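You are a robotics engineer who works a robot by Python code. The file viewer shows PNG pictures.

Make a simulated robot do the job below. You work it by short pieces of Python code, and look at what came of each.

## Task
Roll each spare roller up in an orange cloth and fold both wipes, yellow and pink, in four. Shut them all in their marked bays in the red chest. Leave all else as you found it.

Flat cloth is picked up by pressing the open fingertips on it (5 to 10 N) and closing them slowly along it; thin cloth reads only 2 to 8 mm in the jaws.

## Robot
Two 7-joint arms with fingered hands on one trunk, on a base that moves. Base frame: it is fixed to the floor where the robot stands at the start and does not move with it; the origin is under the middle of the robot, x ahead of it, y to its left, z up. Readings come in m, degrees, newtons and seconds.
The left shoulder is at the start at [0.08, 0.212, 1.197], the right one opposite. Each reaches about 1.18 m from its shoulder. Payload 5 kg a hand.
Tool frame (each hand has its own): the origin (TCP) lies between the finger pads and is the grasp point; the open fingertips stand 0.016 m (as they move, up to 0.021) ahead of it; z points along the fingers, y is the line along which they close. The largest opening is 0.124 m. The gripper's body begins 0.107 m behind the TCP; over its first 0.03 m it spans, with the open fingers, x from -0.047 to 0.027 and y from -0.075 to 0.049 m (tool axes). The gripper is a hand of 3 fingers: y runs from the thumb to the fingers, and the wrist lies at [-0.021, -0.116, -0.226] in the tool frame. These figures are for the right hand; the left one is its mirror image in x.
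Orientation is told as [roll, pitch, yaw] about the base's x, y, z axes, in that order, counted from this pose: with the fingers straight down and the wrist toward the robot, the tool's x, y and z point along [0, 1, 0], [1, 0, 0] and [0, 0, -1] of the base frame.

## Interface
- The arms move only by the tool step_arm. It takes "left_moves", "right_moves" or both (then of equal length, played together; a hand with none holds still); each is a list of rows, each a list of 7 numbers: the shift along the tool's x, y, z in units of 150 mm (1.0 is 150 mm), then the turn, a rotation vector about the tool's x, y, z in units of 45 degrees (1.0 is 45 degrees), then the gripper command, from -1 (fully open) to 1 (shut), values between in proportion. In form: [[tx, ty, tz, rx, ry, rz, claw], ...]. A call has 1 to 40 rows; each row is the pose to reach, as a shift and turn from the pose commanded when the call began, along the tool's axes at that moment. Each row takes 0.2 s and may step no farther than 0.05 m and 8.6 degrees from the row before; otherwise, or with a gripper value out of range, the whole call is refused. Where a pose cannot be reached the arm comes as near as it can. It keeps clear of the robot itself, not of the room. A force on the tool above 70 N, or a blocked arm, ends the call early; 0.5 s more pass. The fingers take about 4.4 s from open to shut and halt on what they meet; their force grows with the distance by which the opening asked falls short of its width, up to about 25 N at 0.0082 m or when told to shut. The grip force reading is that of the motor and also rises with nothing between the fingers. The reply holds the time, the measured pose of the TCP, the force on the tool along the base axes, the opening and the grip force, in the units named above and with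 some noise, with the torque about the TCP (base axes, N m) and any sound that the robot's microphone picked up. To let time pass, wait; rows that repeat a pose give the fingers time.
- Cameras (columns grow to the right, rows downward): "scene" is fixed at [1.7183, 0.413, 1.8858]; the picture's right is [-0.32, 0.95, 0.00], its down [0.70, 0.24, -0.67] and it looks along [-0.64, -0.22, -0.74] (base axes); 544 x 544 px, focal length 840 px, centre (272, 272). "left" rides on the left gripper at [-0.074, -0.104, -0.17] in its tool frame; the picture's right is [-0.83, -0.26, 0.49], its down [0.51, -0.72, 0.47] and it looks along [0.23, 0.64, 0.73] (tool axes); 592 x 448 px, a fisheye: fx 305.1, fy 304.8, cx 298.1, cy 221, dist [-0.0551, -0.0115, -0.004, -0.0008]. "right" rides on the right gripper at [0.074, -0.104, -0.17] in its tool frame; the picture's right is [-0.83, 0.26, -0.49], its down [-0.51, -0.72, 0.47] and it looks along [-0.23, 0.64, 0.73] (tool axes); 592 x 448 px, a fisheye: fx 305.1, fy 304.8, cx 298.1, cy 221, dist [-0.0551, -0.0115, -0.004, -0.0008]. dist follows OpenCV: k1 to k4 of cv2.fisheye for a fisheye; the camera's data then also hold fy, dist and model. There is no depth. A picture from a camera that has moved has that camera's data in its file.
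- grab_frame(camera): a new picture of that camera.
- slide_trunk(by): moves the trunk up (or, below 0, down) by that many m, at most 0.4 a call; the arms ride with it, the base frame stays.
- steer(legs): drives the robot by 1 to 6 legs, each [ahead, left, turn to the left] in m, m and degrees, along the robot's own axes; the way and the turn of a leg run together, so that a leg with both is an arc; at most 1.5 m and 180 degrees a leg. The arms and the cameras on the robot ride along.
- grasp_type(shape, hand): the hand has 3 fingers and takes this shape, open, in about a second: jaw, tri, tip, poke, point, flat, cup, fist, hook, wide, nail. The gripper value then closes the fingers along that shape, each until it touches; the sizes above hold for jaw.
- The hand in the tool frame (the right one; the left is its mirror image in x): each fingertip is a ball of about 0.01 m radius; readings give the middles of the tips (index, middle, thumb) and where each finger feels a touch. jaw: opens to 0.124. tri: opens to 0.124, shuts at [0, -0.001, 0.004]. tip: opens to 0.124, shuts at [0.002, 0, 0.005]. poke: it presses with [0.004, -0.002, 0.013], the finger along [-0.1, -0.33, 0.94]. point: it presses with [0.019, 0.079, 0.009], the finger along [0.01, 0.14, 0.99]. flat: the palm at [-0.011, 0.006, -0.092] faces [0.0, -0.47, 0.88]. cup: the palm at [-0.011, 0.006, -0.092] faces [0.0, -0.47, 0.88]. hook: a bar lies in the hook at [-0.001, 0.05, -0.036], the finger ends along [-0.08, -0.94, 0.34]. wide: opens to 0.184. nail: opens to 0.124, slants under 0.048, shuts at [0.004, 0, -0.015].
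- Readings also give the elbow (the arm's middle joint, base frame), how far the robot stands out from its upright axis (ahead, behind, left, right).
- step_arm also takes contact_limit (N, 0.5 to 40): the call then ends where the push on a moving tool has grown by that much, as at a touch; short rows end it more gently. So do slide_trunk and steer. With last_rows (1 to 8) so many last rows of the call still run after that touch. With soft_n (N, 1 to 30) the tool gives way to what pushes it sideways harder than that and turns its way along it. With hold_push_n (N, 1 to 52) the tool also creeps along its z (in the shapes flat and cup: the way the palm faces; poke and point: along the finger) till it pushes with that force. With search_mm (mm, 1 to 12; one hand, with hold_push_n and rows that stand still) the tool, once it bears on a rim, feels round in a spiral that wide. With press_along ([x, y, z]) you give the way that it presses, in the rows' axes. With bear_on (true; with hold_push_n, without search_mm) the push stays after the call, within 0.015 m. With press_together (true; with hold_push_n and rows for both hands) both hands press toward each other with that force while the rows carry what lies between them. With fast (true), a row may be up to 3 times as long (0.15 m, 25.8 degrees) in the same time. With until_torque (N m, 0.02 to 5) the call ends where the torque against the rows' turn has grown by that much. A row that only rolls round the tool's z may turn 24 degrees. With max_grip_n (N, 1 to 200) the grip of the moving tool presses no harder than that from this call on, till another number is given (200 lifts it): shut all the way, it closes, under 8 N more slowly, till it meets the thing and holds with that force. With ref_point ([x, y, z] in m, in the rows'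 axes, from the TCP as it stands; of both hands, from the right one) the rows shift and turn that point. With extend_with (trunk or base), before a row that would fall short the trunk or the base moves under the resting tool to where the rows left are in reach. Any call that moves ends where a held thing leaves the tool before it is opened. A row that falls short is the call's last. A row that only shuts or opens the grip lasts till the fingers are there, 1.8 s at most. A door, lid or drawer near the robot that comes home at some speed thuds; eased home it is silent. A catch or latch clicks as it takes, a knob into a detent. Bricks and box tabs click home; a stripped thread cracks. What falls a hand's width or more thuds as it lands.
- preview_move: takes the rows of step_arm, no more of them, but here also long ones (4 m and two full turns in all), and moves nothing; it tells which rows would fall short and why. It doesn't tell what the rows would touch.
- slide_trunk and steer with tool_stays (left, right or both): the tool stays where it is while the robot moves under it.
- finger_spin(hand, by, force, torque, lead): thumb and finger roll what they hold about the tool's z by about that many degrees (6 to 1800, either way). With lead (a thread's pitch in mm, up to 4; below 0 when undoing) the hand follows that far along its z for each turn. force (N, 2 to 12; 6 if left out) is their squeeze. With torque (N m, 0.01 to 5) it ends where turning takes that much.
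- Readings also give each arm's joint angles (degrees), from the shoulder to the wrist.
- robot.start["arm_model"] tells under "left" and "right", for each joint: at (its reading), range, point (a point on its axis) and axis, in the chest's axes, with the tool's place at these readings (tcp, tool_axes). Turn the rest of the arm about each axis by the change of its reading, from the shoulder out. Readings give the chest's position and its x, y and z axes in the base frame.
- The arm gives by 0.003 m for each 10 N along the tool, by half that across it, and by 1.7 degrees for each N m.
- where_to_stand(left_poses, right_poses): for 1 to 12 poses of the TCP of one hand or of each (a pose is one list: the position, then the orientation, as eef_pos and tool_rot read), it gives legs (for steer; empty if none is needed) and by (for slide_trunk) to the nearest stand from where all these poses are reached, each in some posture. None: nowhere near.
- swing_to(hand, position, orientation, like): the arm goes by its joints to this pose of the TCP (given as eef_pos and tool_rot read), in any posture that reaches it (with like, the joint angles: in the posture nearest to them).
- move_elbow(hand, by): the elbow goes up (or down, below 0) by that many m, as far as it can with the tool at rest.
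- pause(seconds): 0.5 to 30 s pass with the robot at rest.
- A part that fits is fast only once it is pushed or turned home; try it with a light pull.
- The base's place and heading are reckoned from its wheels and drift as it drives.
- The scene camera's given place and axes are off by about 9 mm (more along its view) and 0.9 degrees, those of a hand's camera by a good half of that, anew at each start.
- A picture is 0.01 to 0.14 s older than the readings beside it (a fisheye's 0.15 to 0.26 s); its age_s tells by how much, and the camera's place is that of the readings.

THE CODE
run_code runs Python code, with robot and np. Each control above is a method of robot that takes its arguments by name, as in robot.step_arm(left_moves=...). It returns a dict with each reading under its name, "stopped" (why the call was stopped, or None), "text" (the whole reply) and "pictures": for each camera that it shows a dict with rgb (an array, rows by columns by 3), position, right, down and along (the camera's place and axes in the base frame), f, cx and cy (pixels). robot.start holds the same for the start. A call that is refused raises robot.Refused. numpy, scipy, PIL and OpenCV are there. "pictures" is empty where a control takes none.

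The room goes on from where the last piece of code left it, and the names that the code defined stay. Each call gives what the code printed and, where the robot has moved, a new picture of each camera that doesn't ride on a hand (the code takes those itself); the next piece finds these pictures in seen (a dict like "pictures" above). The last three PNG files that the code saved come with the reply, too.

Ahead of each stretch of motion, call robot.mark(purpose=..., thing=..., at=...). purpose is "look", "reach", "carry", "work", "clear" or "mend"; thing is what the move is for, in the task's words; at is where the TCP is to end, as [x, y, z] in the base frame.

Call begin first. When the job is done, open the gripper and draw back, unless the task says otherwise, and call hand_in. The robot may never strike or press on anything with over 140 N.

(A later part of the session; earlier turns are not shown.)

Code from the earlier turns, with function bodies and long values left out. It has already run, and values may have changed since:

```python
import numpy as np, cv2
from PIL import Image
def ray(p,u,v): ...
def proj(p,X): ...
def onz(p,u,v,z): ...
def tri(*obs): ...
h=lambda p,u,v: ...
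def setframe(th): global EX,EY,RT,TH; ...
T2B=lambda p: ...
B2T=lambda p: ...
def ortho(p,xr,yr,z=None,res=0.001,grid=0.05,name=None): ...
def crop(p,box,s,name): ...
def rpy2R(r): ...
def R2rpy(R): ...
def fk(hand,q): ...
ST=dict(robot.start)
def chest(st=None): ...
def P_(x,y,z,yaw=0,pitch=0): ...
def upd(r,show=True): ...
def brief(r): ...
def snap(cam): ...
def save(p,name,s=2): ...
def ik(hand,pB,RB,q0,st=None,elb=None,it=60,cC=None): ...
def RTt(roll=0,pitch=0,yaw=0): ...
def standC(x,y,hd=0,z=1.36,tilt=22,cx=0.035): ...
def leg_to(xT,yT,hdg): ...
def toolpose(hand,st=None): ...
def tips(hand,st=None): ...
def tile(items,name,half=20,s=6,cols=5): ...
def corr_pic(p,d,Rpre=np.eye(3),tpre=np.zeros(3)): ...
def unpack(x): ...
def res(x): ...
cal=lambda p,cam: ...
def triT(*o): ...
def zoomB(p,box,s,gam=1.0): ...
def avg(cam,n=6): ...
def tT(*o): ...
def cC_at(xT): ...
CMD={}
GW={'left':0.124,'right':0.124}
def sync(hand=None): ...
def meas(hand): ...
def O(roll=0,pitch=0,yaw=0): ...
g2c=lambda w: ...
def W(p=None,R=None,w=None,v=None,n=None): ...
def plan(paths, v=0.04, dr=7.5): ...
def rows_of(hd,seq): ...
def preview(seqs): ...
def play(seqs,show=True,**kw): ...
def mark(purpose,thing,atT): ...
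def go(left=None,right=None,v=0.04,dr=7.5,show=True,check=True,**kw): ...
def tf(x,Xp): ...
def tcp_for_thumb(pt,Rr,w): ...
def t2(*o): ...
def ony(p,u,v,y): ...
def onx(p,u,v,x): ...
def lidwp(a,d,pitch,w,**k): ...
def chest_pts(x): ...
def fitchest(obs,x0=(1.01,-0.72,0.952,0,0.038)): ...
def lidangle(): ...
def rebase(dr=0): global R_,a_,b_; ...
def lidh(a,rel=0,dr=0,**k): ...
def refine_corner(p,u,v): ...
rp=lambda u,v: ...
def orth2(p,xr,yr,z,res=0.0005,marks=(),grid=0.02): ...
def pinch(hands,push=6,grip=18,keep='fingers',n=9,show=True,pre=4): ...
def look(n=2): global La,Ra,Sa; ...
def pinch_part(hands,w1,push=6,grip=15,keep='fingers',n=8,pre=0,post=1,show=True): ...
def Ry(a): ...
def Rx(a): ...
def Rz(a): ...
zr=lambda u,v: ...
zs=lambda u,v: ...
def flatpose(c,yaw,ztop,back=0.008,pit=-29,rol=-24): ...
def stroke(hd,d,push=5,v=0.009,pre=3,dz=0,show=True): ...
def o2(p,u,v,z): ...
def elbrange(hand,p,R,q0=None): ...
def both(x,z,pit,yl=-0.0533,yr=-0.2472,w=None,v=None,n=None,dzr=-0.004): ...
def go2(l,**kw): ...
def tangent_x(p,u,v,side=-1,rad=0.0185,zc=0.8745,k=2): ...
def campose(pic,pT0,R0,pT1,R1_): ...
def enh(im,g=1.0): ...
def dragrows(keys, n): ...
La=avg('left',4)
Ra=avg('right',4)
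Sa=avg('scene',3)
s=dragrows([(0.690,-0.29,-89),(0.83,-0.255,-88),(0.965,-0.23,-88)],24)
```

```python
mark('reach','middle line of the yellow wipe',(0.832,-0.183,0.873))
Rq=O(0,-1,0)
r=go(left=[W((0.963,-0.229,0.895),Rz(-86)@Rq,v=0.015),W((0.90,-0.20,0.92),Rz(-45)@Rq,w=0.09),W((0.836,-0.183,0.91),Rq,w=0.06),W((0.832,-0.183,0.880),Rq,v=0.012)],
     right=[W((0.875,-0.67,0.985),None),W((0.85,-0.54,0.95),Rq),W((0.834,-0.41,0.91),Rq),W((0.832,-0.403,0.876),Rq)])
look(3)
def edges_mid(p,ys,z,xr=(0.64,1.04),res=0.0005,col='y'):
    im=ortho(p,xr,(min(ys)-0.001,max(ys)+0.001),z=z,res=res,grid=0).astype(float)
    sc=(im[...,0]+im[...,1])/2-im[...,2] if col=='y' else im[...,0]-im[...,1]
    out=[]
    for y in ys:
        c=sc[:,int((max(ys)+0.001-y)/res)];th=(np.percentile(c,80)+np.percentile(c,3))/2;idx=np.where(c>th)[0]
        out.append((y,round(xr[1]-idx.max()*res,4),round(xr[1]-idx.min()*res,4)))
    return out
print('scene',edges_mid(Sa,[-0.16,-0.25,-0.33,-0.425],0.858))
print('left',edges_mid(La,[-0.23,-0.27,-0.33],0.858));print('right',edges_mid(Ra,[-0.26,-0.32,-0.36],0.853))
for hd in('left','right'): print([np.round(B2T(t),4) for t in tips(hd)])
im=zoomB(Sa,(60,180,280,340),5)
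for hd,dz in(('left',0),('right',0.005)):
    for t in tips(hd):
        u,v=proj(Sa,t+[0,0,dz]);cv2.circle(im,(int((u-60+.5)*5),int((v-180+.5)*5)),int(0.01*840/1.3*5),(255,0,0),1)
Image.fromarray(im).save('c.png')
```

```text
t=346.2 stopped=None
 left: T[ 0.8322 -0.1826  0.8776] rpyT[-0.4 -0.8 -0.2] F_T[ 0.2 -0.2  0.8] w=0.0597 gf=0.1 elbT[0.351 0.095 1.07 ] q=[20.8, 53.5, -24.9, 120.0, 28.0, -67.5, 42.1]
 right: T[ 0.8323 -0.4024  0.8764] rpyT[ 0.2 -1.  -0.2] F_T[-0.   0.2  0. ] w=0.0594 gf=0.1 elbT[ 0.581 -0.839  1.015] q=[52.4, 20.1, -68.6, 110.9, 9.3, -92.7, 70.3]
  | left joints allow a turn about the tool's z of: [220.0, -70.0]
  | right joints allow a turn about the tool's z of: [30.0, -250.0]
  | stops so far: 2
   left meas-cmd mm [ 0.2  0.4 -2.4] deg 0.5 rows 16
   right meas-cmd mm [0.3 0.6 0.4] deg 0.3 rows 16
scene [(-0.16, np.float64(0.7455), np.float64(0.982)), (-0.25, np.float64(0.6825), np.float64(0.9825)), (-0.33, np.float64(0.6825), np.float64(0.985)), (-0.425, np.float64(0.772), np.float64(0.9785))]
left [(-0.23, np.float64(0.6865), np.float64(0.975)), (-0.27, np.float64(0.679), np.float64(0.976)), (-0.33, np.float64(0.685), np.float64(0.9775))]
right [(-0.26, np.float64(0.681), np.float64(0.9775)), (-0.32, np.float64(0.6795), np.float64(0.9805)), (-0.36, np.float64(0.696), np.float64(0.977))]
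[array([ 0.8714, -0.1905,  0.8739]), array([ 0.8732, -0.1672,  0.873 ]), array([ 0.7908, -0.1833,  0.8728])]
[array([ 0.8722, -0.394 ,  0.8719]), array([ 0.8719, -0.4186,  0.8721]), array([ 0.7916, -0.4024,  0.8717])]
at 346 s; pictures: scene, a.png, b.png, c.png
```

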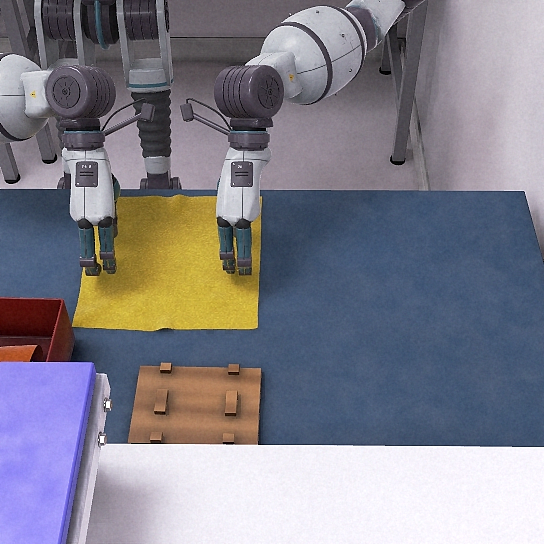

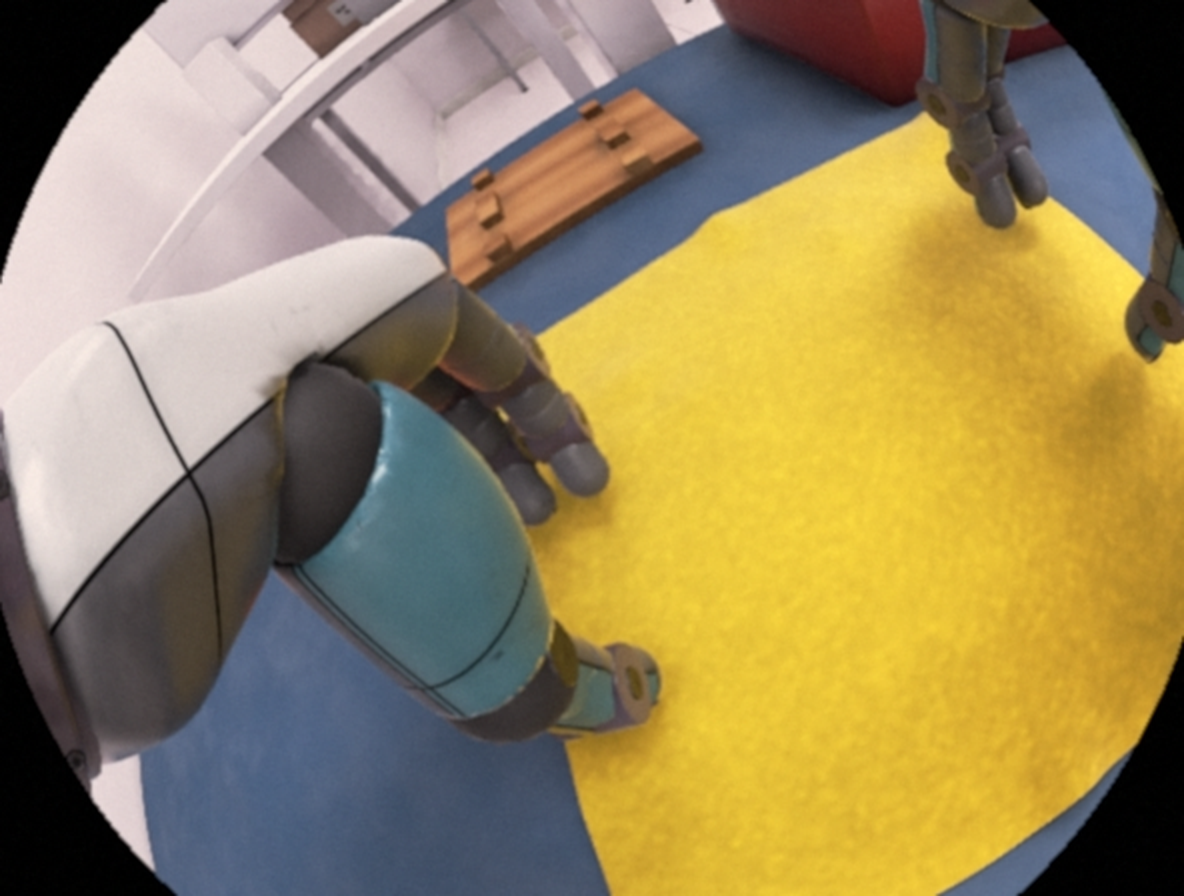

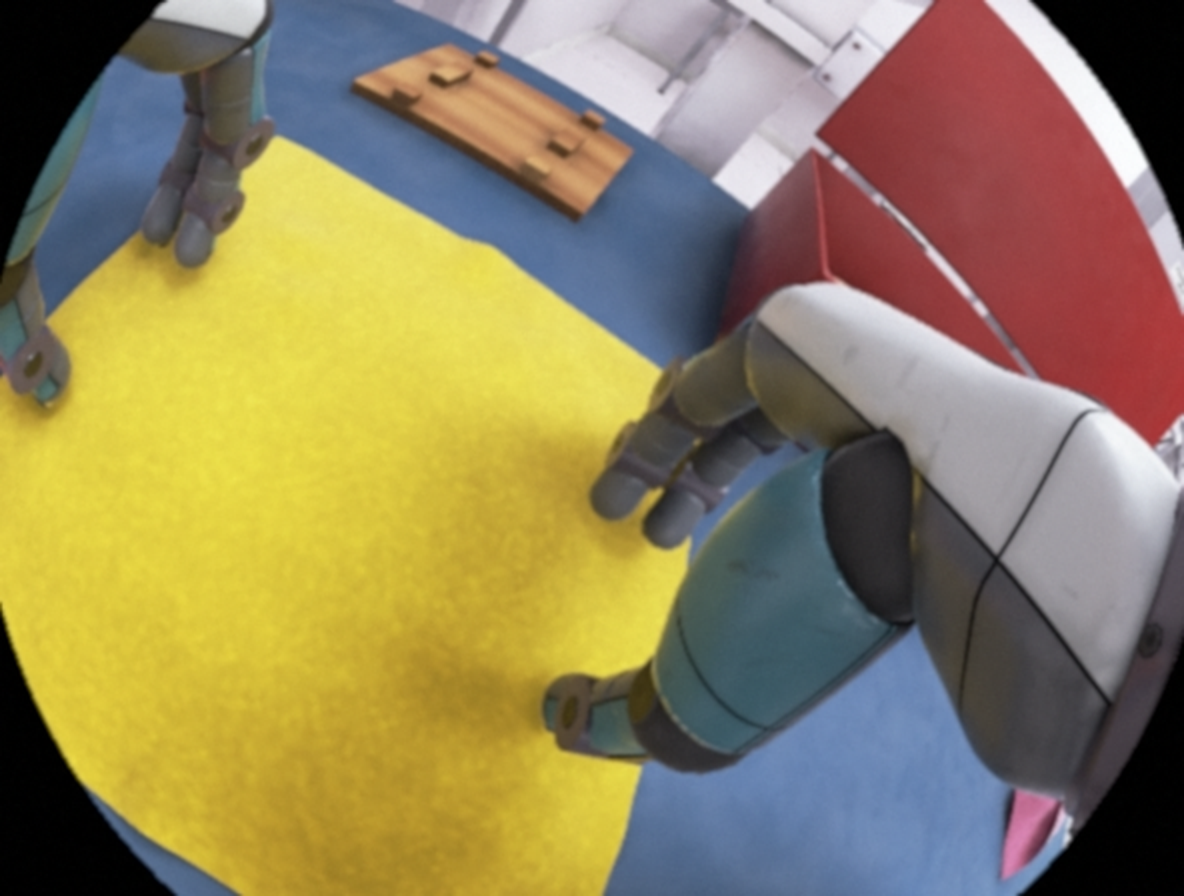

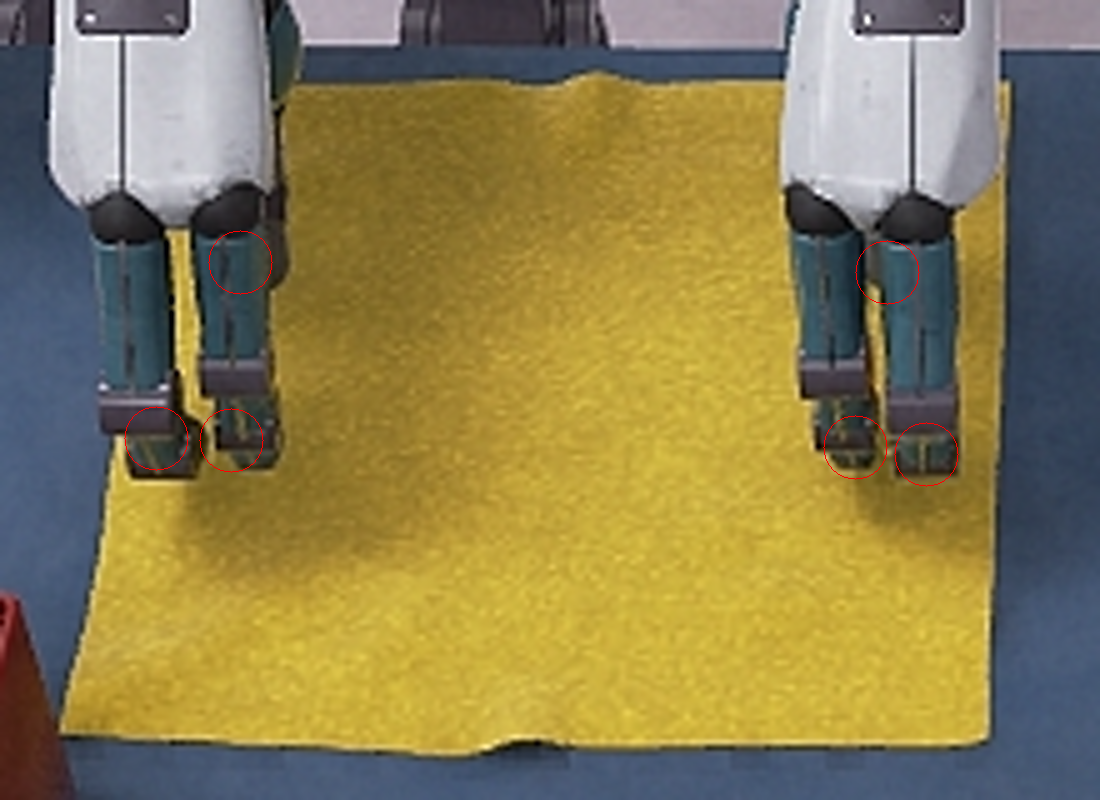

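```python
mark('work','yellow wipe',(0.832,-0.183,0.87))
sync()
CMD['left']=(CMD['left'][0],CMD['left'][1])
def pinch2(tg,keep='mid',push=6,grip=14,n=15,pre=4,post=3):
    seqs={}
    for hd,(p,Rr) in tg.items():
        p=np.array(p,float);w=GW[hd];sh={'fingers':1,'thumb':-1,'mid':0}[keep]*w/2
        yv=Rr[:,1].copy();yv[2]=0;yv/=np.linalg.norm(yv)
        s=[(p,Rr,w)]*pre+[(p+yv*sh*f,Rr,w*(1-f)) for f in np.linspace(0,1,n+1)[1:]]
        seqs[hd]=s+[s[-1]]*post
    return play(seqs,True,hold_push_n=push,max_grip_n=grip)
r=pinch2({'left':((0.832,-0.183,0.873),Rq),'right':((0.832,-0.403,0.869),Rq)},pre=5)
look()
```

```text
t=348.5 stopped=stopped in row 8 (right hand): the held thing left the tool; the commanded pose is now the measured one
 left: T[ 0.8314 -0.1824  0.8676] rpyT[ 0.1 -0.8 -0.2] F_T[ 0.3 -0.6  1.5] w=0.0369 gf=7.8 elbT[0.351 0.092 1.065] q=[20.4, 53.0, -25.4, 119.4, 26.8, -67.1, 42.0]
 right: T[ 0.8317 -0.4033  0.8654] rpyT[-0.2 -0.5  0.4] F_T[ 0.8 -0.   2.3] w=0.0477 gf=0.0 elbT[ 0.577 -0.838  1.012] q=[51.9, 20.2, -68.8, 110.1, 9.3, -91.7, 69.7]
  | left_mean force: [0.3, -0.3, 4.59]
  | left_touch: [-, -, [-0.0057, -0.0254, 0.0155]]
  | right_mean force: [-0.16, -0.05, 5.35]
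  | right_touch: [-, -, [0.0055, -0.0424, 0.0164]]
  | left joints allow a turn about the tool's z of: [220.0, -70.0]
  | right joints allow a turn about the tool's z of: [70.0, -250.0]
  | stops so far: 2
  | stopped in row 8 (right hand): the held thing left the tool; the commanded pose is now the measured one
   left meas-cmd mm [0. 0. 0.] deg 0.0 rows 23
   right meas-cmd mm [0. 0. 0.] deg 0.0 rows 23
at 349 s; pictures: scene, a.png, b.png
```

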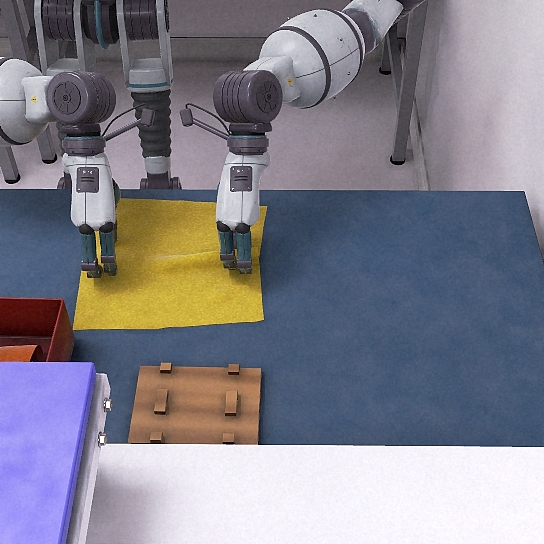

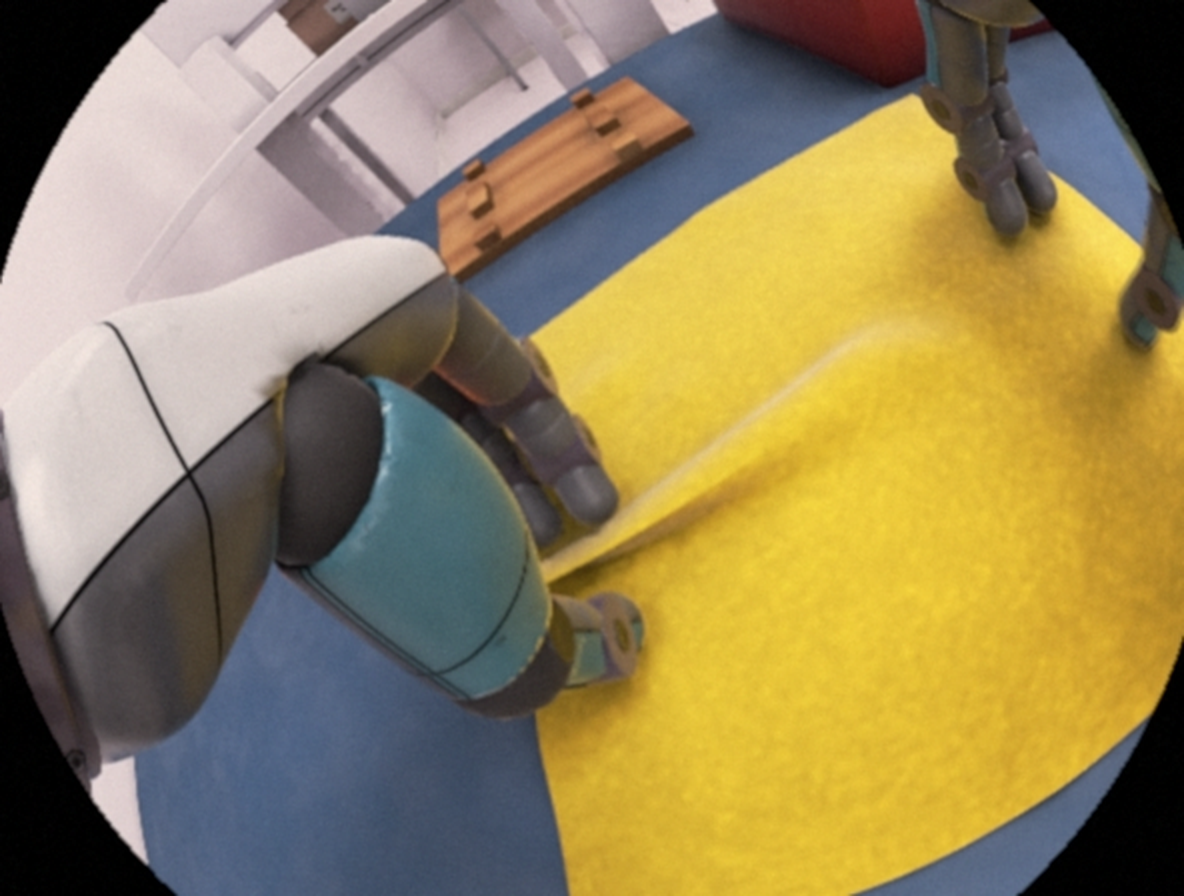

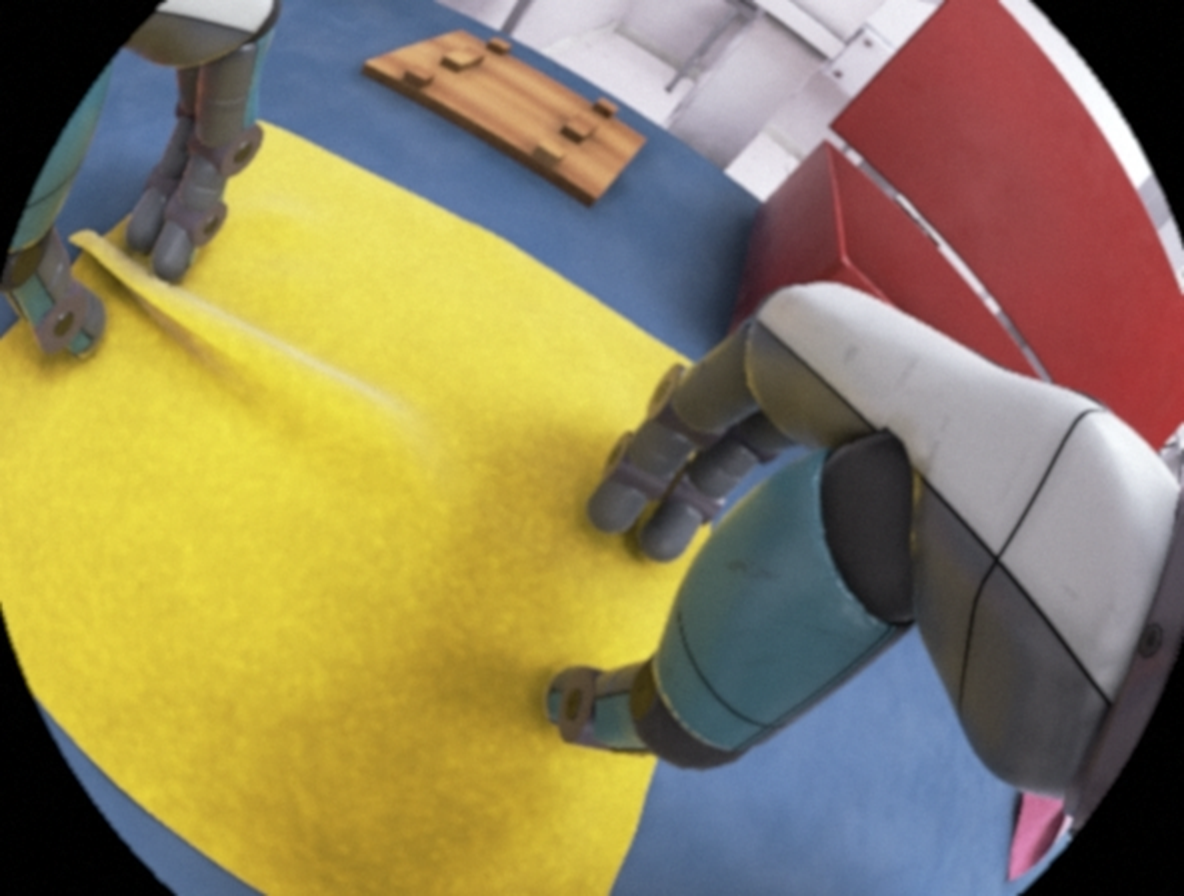

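```python
print('scene',edges_mid(Sa,[-0.145,-0.24,-0.28,-0.33,-0.36,-0.425],0.858))
for hd in('left','right'): print([np.round(B2T(t),4) for t in tips(hd)],ST[hd+'_fingertips'])
Image.fromarray(orth2(Sa,(0.66,1.0),(-0.48,-0.10),0.858,res=0.0004,grid=0.02)).save('c.png')
Image.fromarray(np.hstack([zoomB(La,(470,60,592,200),4),zoomB(Ra,(0,50,122,190),4)])).save('b.png')
```

```text
scene [(-0.145, np.float64(0.706), np.float64(0.966)), (-0.24, np.float64(0.6975), np.float64(0.9755)), (-0.28, np.float64(0.694), np.float64(0.978)), (-0.33, np.float64(0.6925), np.float64(0.9825)), (-0.36, np.float64(0.6905), np.float64(0.983)), (-0.425, np.float64(0.771), np.float64(0.9845))]
[array([ 0.8564, -0.1905,  0.8637]), array([ 0.8589, -0.1674,  0.8638]), array([ 0.8093, -0.1831,  0.8653])] [[-0.008, 0.025, 0.0042], [0.0151, 0.0274, 0.0042], [-0.0008, -0.0221, 0.002]]
[array([ 0.8648, -0.3946,  0.8602]), array([ 0.8659, -0.4185,  0.8615]), array([ 0.7954, -0.4038,  0.8613])] [[0.0085, 0.0331, 0.0055], [-0.0154, 0.034, 0.0043], [-0.0002, -0.0364, 0.0038]]
at 349 s; pictures: c.png, b.png
```

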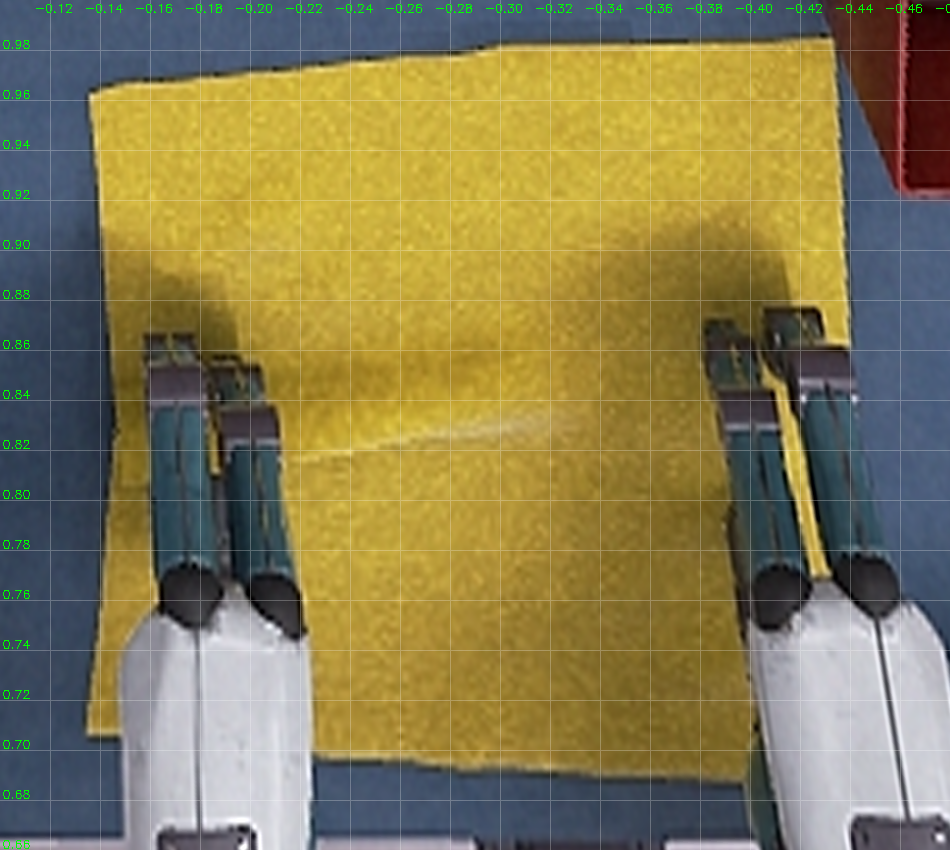

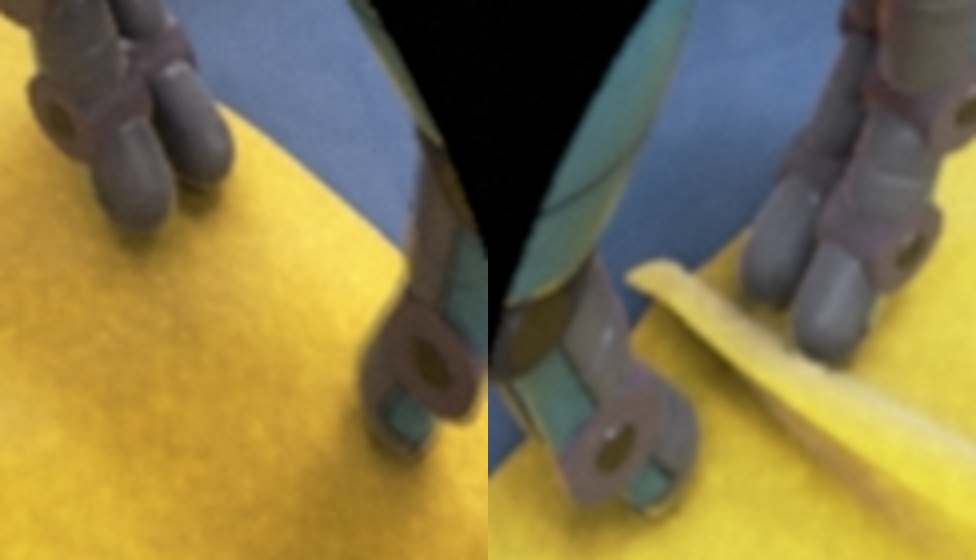

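```python
mark('mend','yellow wipe',(0.834,-0.403,0.866))
GW['right']=0.048;GW['left']=0.030
Rq2=O(0,1.5,0)
r=go(right=[W((0.832,-0.403,0.872),O(0,0.5,0),n=2),W((0.834,-0.403,0.872),Rq2,w=0.062,n=3),W((0.834,-0.403,0.869),Rq2,n=1)],show=False)
mark('work','yellow wipe',(0.832,-0.183,0.87))
r=pinch2({'left':(CMD['left'][0],O(0,0,0)),'right':((0.834,-0.403,0.868),Rq2)},pre=5)
look()
```

```text
t=352.5 stopped=stopped in row 7 (left hand): the held thing left the tool; the commanded pose is now the measured one
 left: T[ 0.8315 -0.1823  0.8688] rpyT[ 0.1 -0.2 -0.2] F_T[-0.3 -0.3  1.4] w=0.027 gf=0.0 elbT[0.353 0.092 1.066] q=[20.8, 53.0, -25.5, 119.4, 27.5, -67.7, 41.8]
 right: T[ 0.8337 -0.4035  0.8653] rpyT[-0.2  0.6 -0. ] F_T[ 0.   0.4 -0.2] w=0.0381 gf=13.1 elbT[ 0.578 -0.836  1.011] q=[51.9, 19.8, -68.0, 109.4, 10.3, -92.2, 69.2]
  | left_mean force: [0.82, 0.05, 6.74]
  | right_mean force: [0.8, 0.5, 6.26]
  | left joints allow a turn about the tool's z of: [220.0, -60.0]
  | right joints allow a turn about the tool's z of: [30.0, -250.0]
  | stops so far: 2
  | stopped in row 7 (left hand): the held thing left the tool; the commanded pose is now the measured one
   left meas-cmd mm [0. 0. 0.] deg 0.0 rows 23
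   right meas-cmd mm [0. 0. 0.] deg 0.0 rows 23
at 353 s; pictures: scene, a.png, b.png
```

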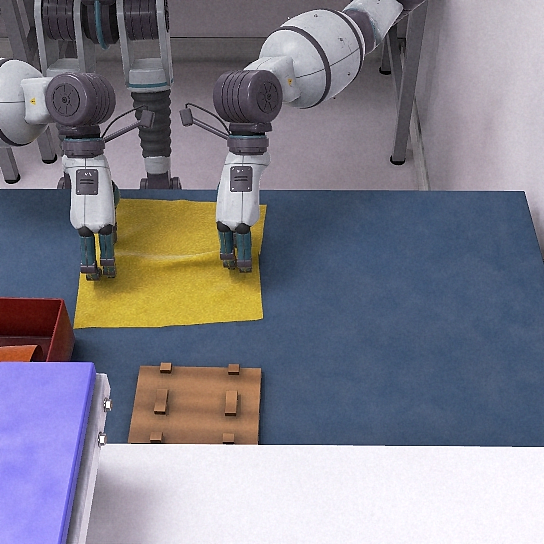

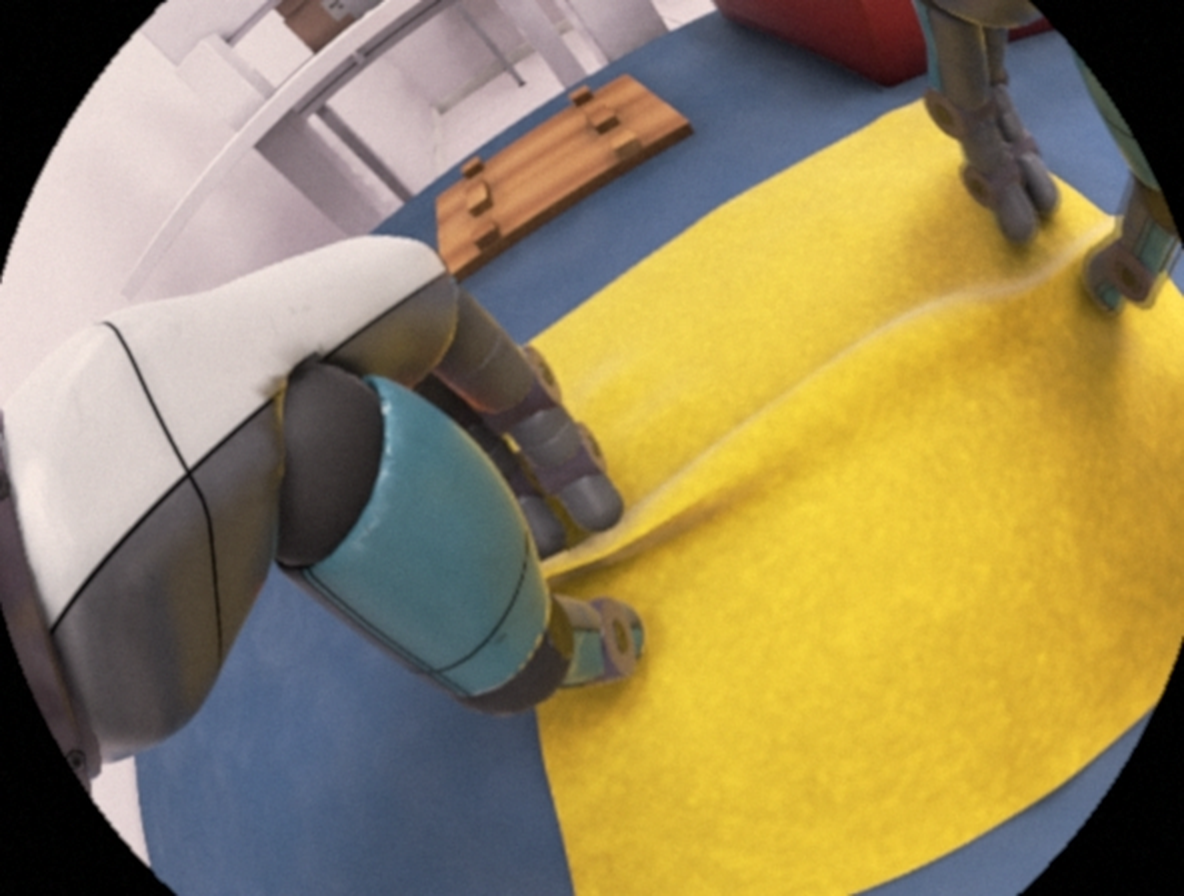

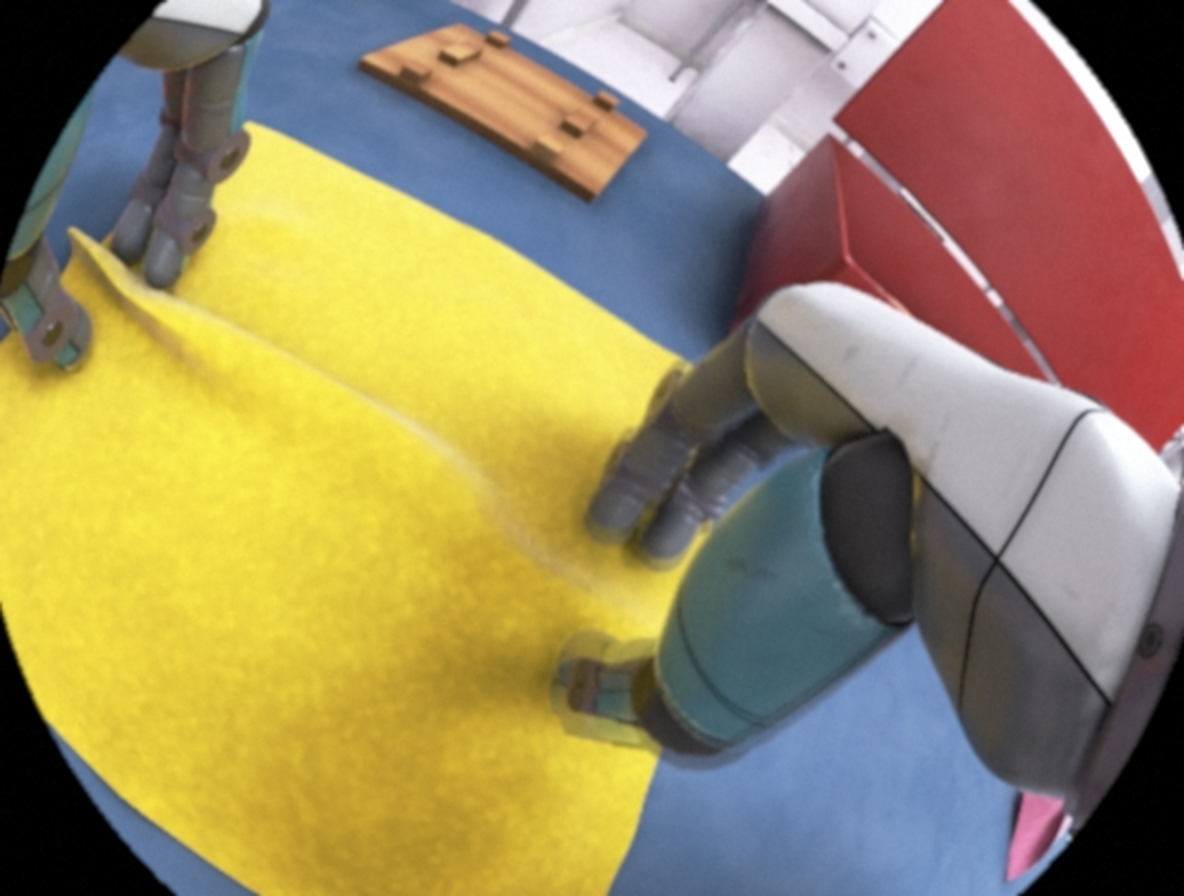

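```python
upd(robot.pause(seconds=0.5));sync()
look()
print('scene',edges_mid(Sa,[-0.145,-0.24,-0.28,-0.33,-0.36,-0.425],0.858))
for hd in('left','right'): print([np.round(B2T(t),4) for t in tips(hd)],ST[hd+'_fingertips'])
Image.fromarray(np.hstack([zoomB(La,(470,60,592,200),4),zoomB(Ra,(0,50,122,190),4)])).save('c.png')
```

```text
t=353.8 stopped=None
 left: T[ 0.8317 -0.1824  0.8691] rpyT[ 0.1 -0.2 -0.2] F_T[-0.4 -0.1  3. ] w=0.0267 gf=0.0 elbT[0.353 0.092 1.066] q=[20.8, 53.0, -25.5, 119.3, 27.5, -67.7, 41.8]
 right: T[ 0.8341 -0.4035  0.8654] rpyT[-0.2  0.6 -0. ] F_T[-0.1  0.4  0.3] w=0.0531 gf=0.0 elbT[ 0.578 -0.836  1.012] q=[51.9, 19.8, -68.0, 109.3, 10.3, -92.1, 69.2]
  | left_mean force: [-0.07, -0.33, 1.89]
  | right_mean force: [-0.13, 0.3, 0.25]
  | stops so far: 2
scene [(-0.145, np.float64(0.703), np.float64(0.9625)), (-0.24, np.float64(0.6965), np.float64(0.972)), (-0.28, np.float64(0.6925), np.float64(0.975)), (-0.33, np.float64(0.6925), np.float64(0.979)), (-0.36, np.float64(0.6905), np.float64(0.9795)), (-0.425, np.float64(0.777), np.float64(0.9815))]
[array([ 0.8545, -0.1916,  0.8646]), array([ 0.8545, -0.1675,  0.8638]), array([ 0.8077, -0.1825,  0.8651])] [[-0.0092, 0.0228, 0.0046], [0.0149, 0.0227, 0.0054], [-0.0002, -0.024, 0.0039]]
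[array([ 0.8701, -0.3957,  0.8611]), array([ 0.8704, -0.4198,  0.8601]), array([ 0.7972, -0.403 ,  0.8634])] [[0.0078, 0.0361, 0.0039], [-0.0163, 0.0364, 0.005], [0.0005, -0.0369, 0.0024]]
at 354 s; pictures: scene, a.png, b.png, c.png
```

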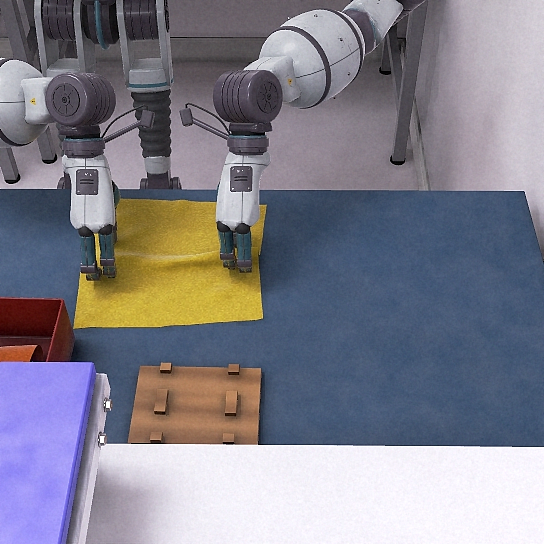

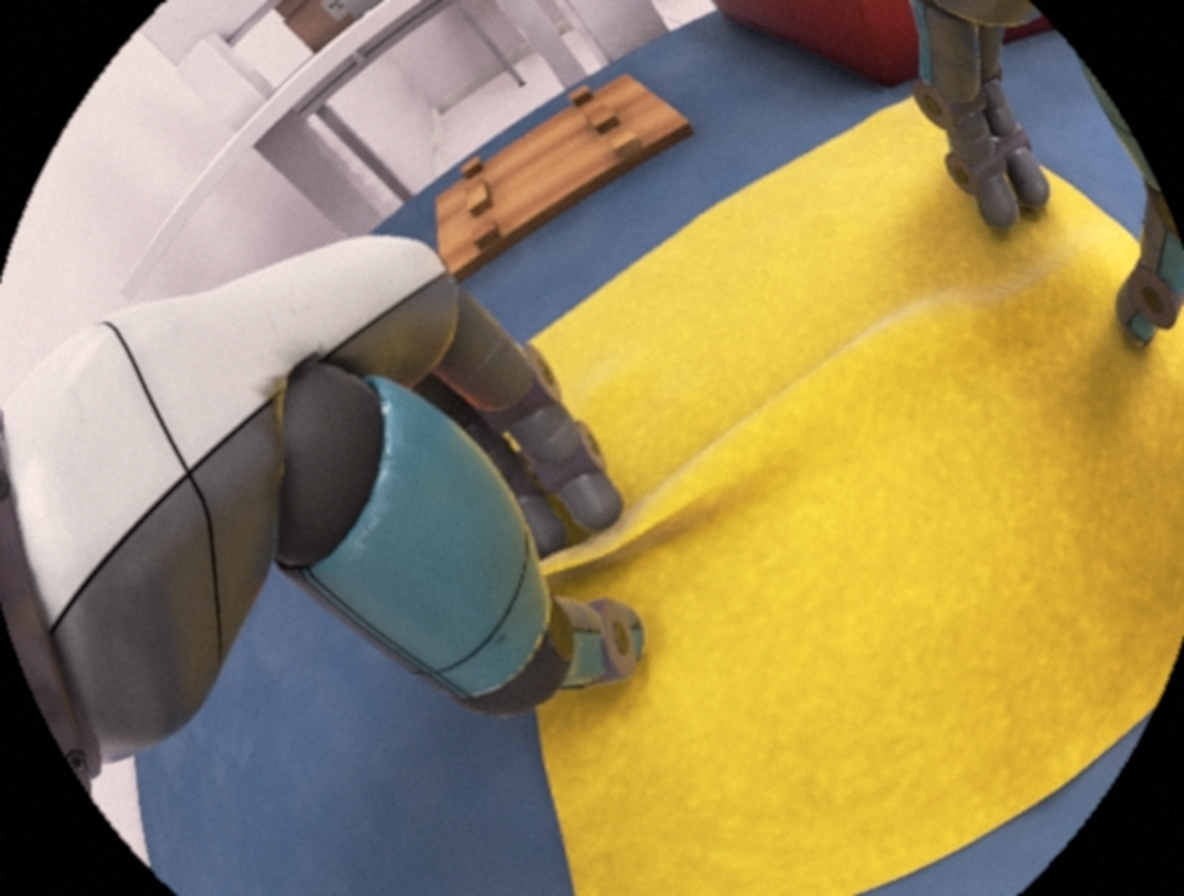

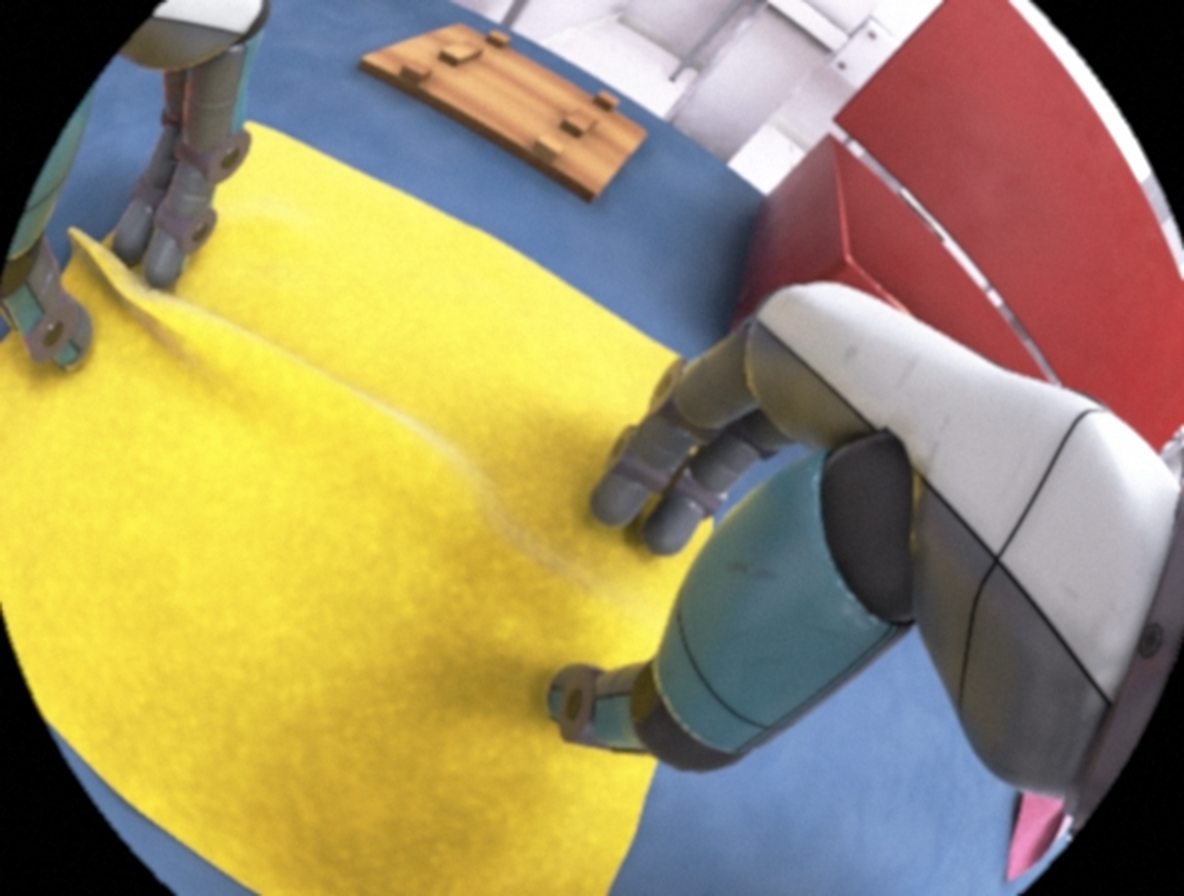

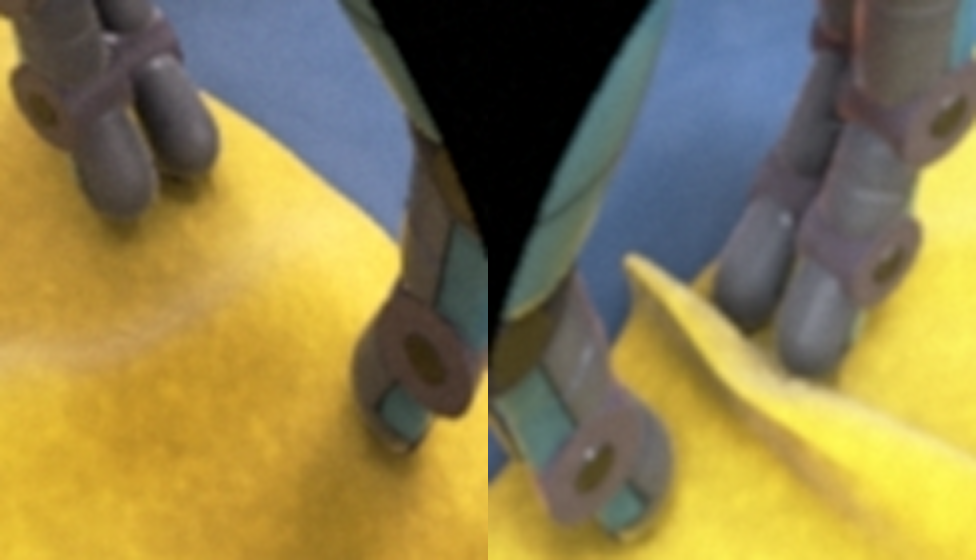

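```python
def shut(tg,push=6,grip=14,pre=4,n=14):
    seqs={hd:[(np.array(p,float),Rr,GW[hd])]*pre+[(np.array(p,float),Rr,0.0)]*n for hd,(p,Rr) in tg.items()}
    return play(seqs,True,hold_push_n=push,max_grip_n=grip)
GW['left']=0.028;GW['right']=0.055
r=shut({'left':(CMD['left'][0],O(0,0,0)),'right':(CMD['right'][0],O(0,0.3,0))})
look()
print('scene',edges_mid(Sa,[-0.145,-0.24,-0.28,-0.33,-0.36,-0.425],0.858))
```

```text
t=360.1 stopped=None
 left: T[ 0.8315 -0.183   0.8693] rpyT[ 0.1 -0.2 -0.2] F_T[ 0.4 -0.5  6.4] w=0.0 gf=14.7 elbT[0.353 0.091 1.065] q=[20.9, 52.9, -25.5, 119.2, 27.6, -67.8, 41.7]
 right: T[ 0.8333 -0.4026  0.8651] rpyT[0.1 0.5 0.1] F_T[-1.1 -0.3  6. ] w=0.0 gf=14.2 elbT[ 0.577 -0.836  1.01 ] q=[51.6, 19.8, -67.9, 109.3, 10.2, -91.8, 69.1]
  | left_mean force: [0.39, -0.77, 6.05]
  | left_touch: [-, -, [-0.0036, -0.0184, 0.0174]]
  | right_mean force: [0.05, 0.18, 6.13]
  | right_touch: [-, -, [0.0038, -0.0176, 0.017]]
  | left joints allow a turn about the tool's z of: [220.0, -70.0]
  | right joints allow a turn about the tool's z of: [30.0, -250.0]
  | stops so far: 2
   left meas-cmd mm [0. 0. 0.] deg 0.0 rows 18
   right meas-cmd mm [0. 0. 0.] deg 0.0 rows 18
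scene [(-0.145, np.float64(0.7105), np.float64(0.946)), (-0.24, np.float64(0.7105), np.float64(0.9515)), (-0.28, np.float64(0.7105), np.float64(0.9525)), (-0.33, np.float64(0.711), np.float64(0.9525)), (-0.36, np.float64(0.7105), np.float64(0.951)), (-0.425, np.float64(0.774), np.float64(0.9465))]
at 360 s; pictures: scene, a.png, b.png
```

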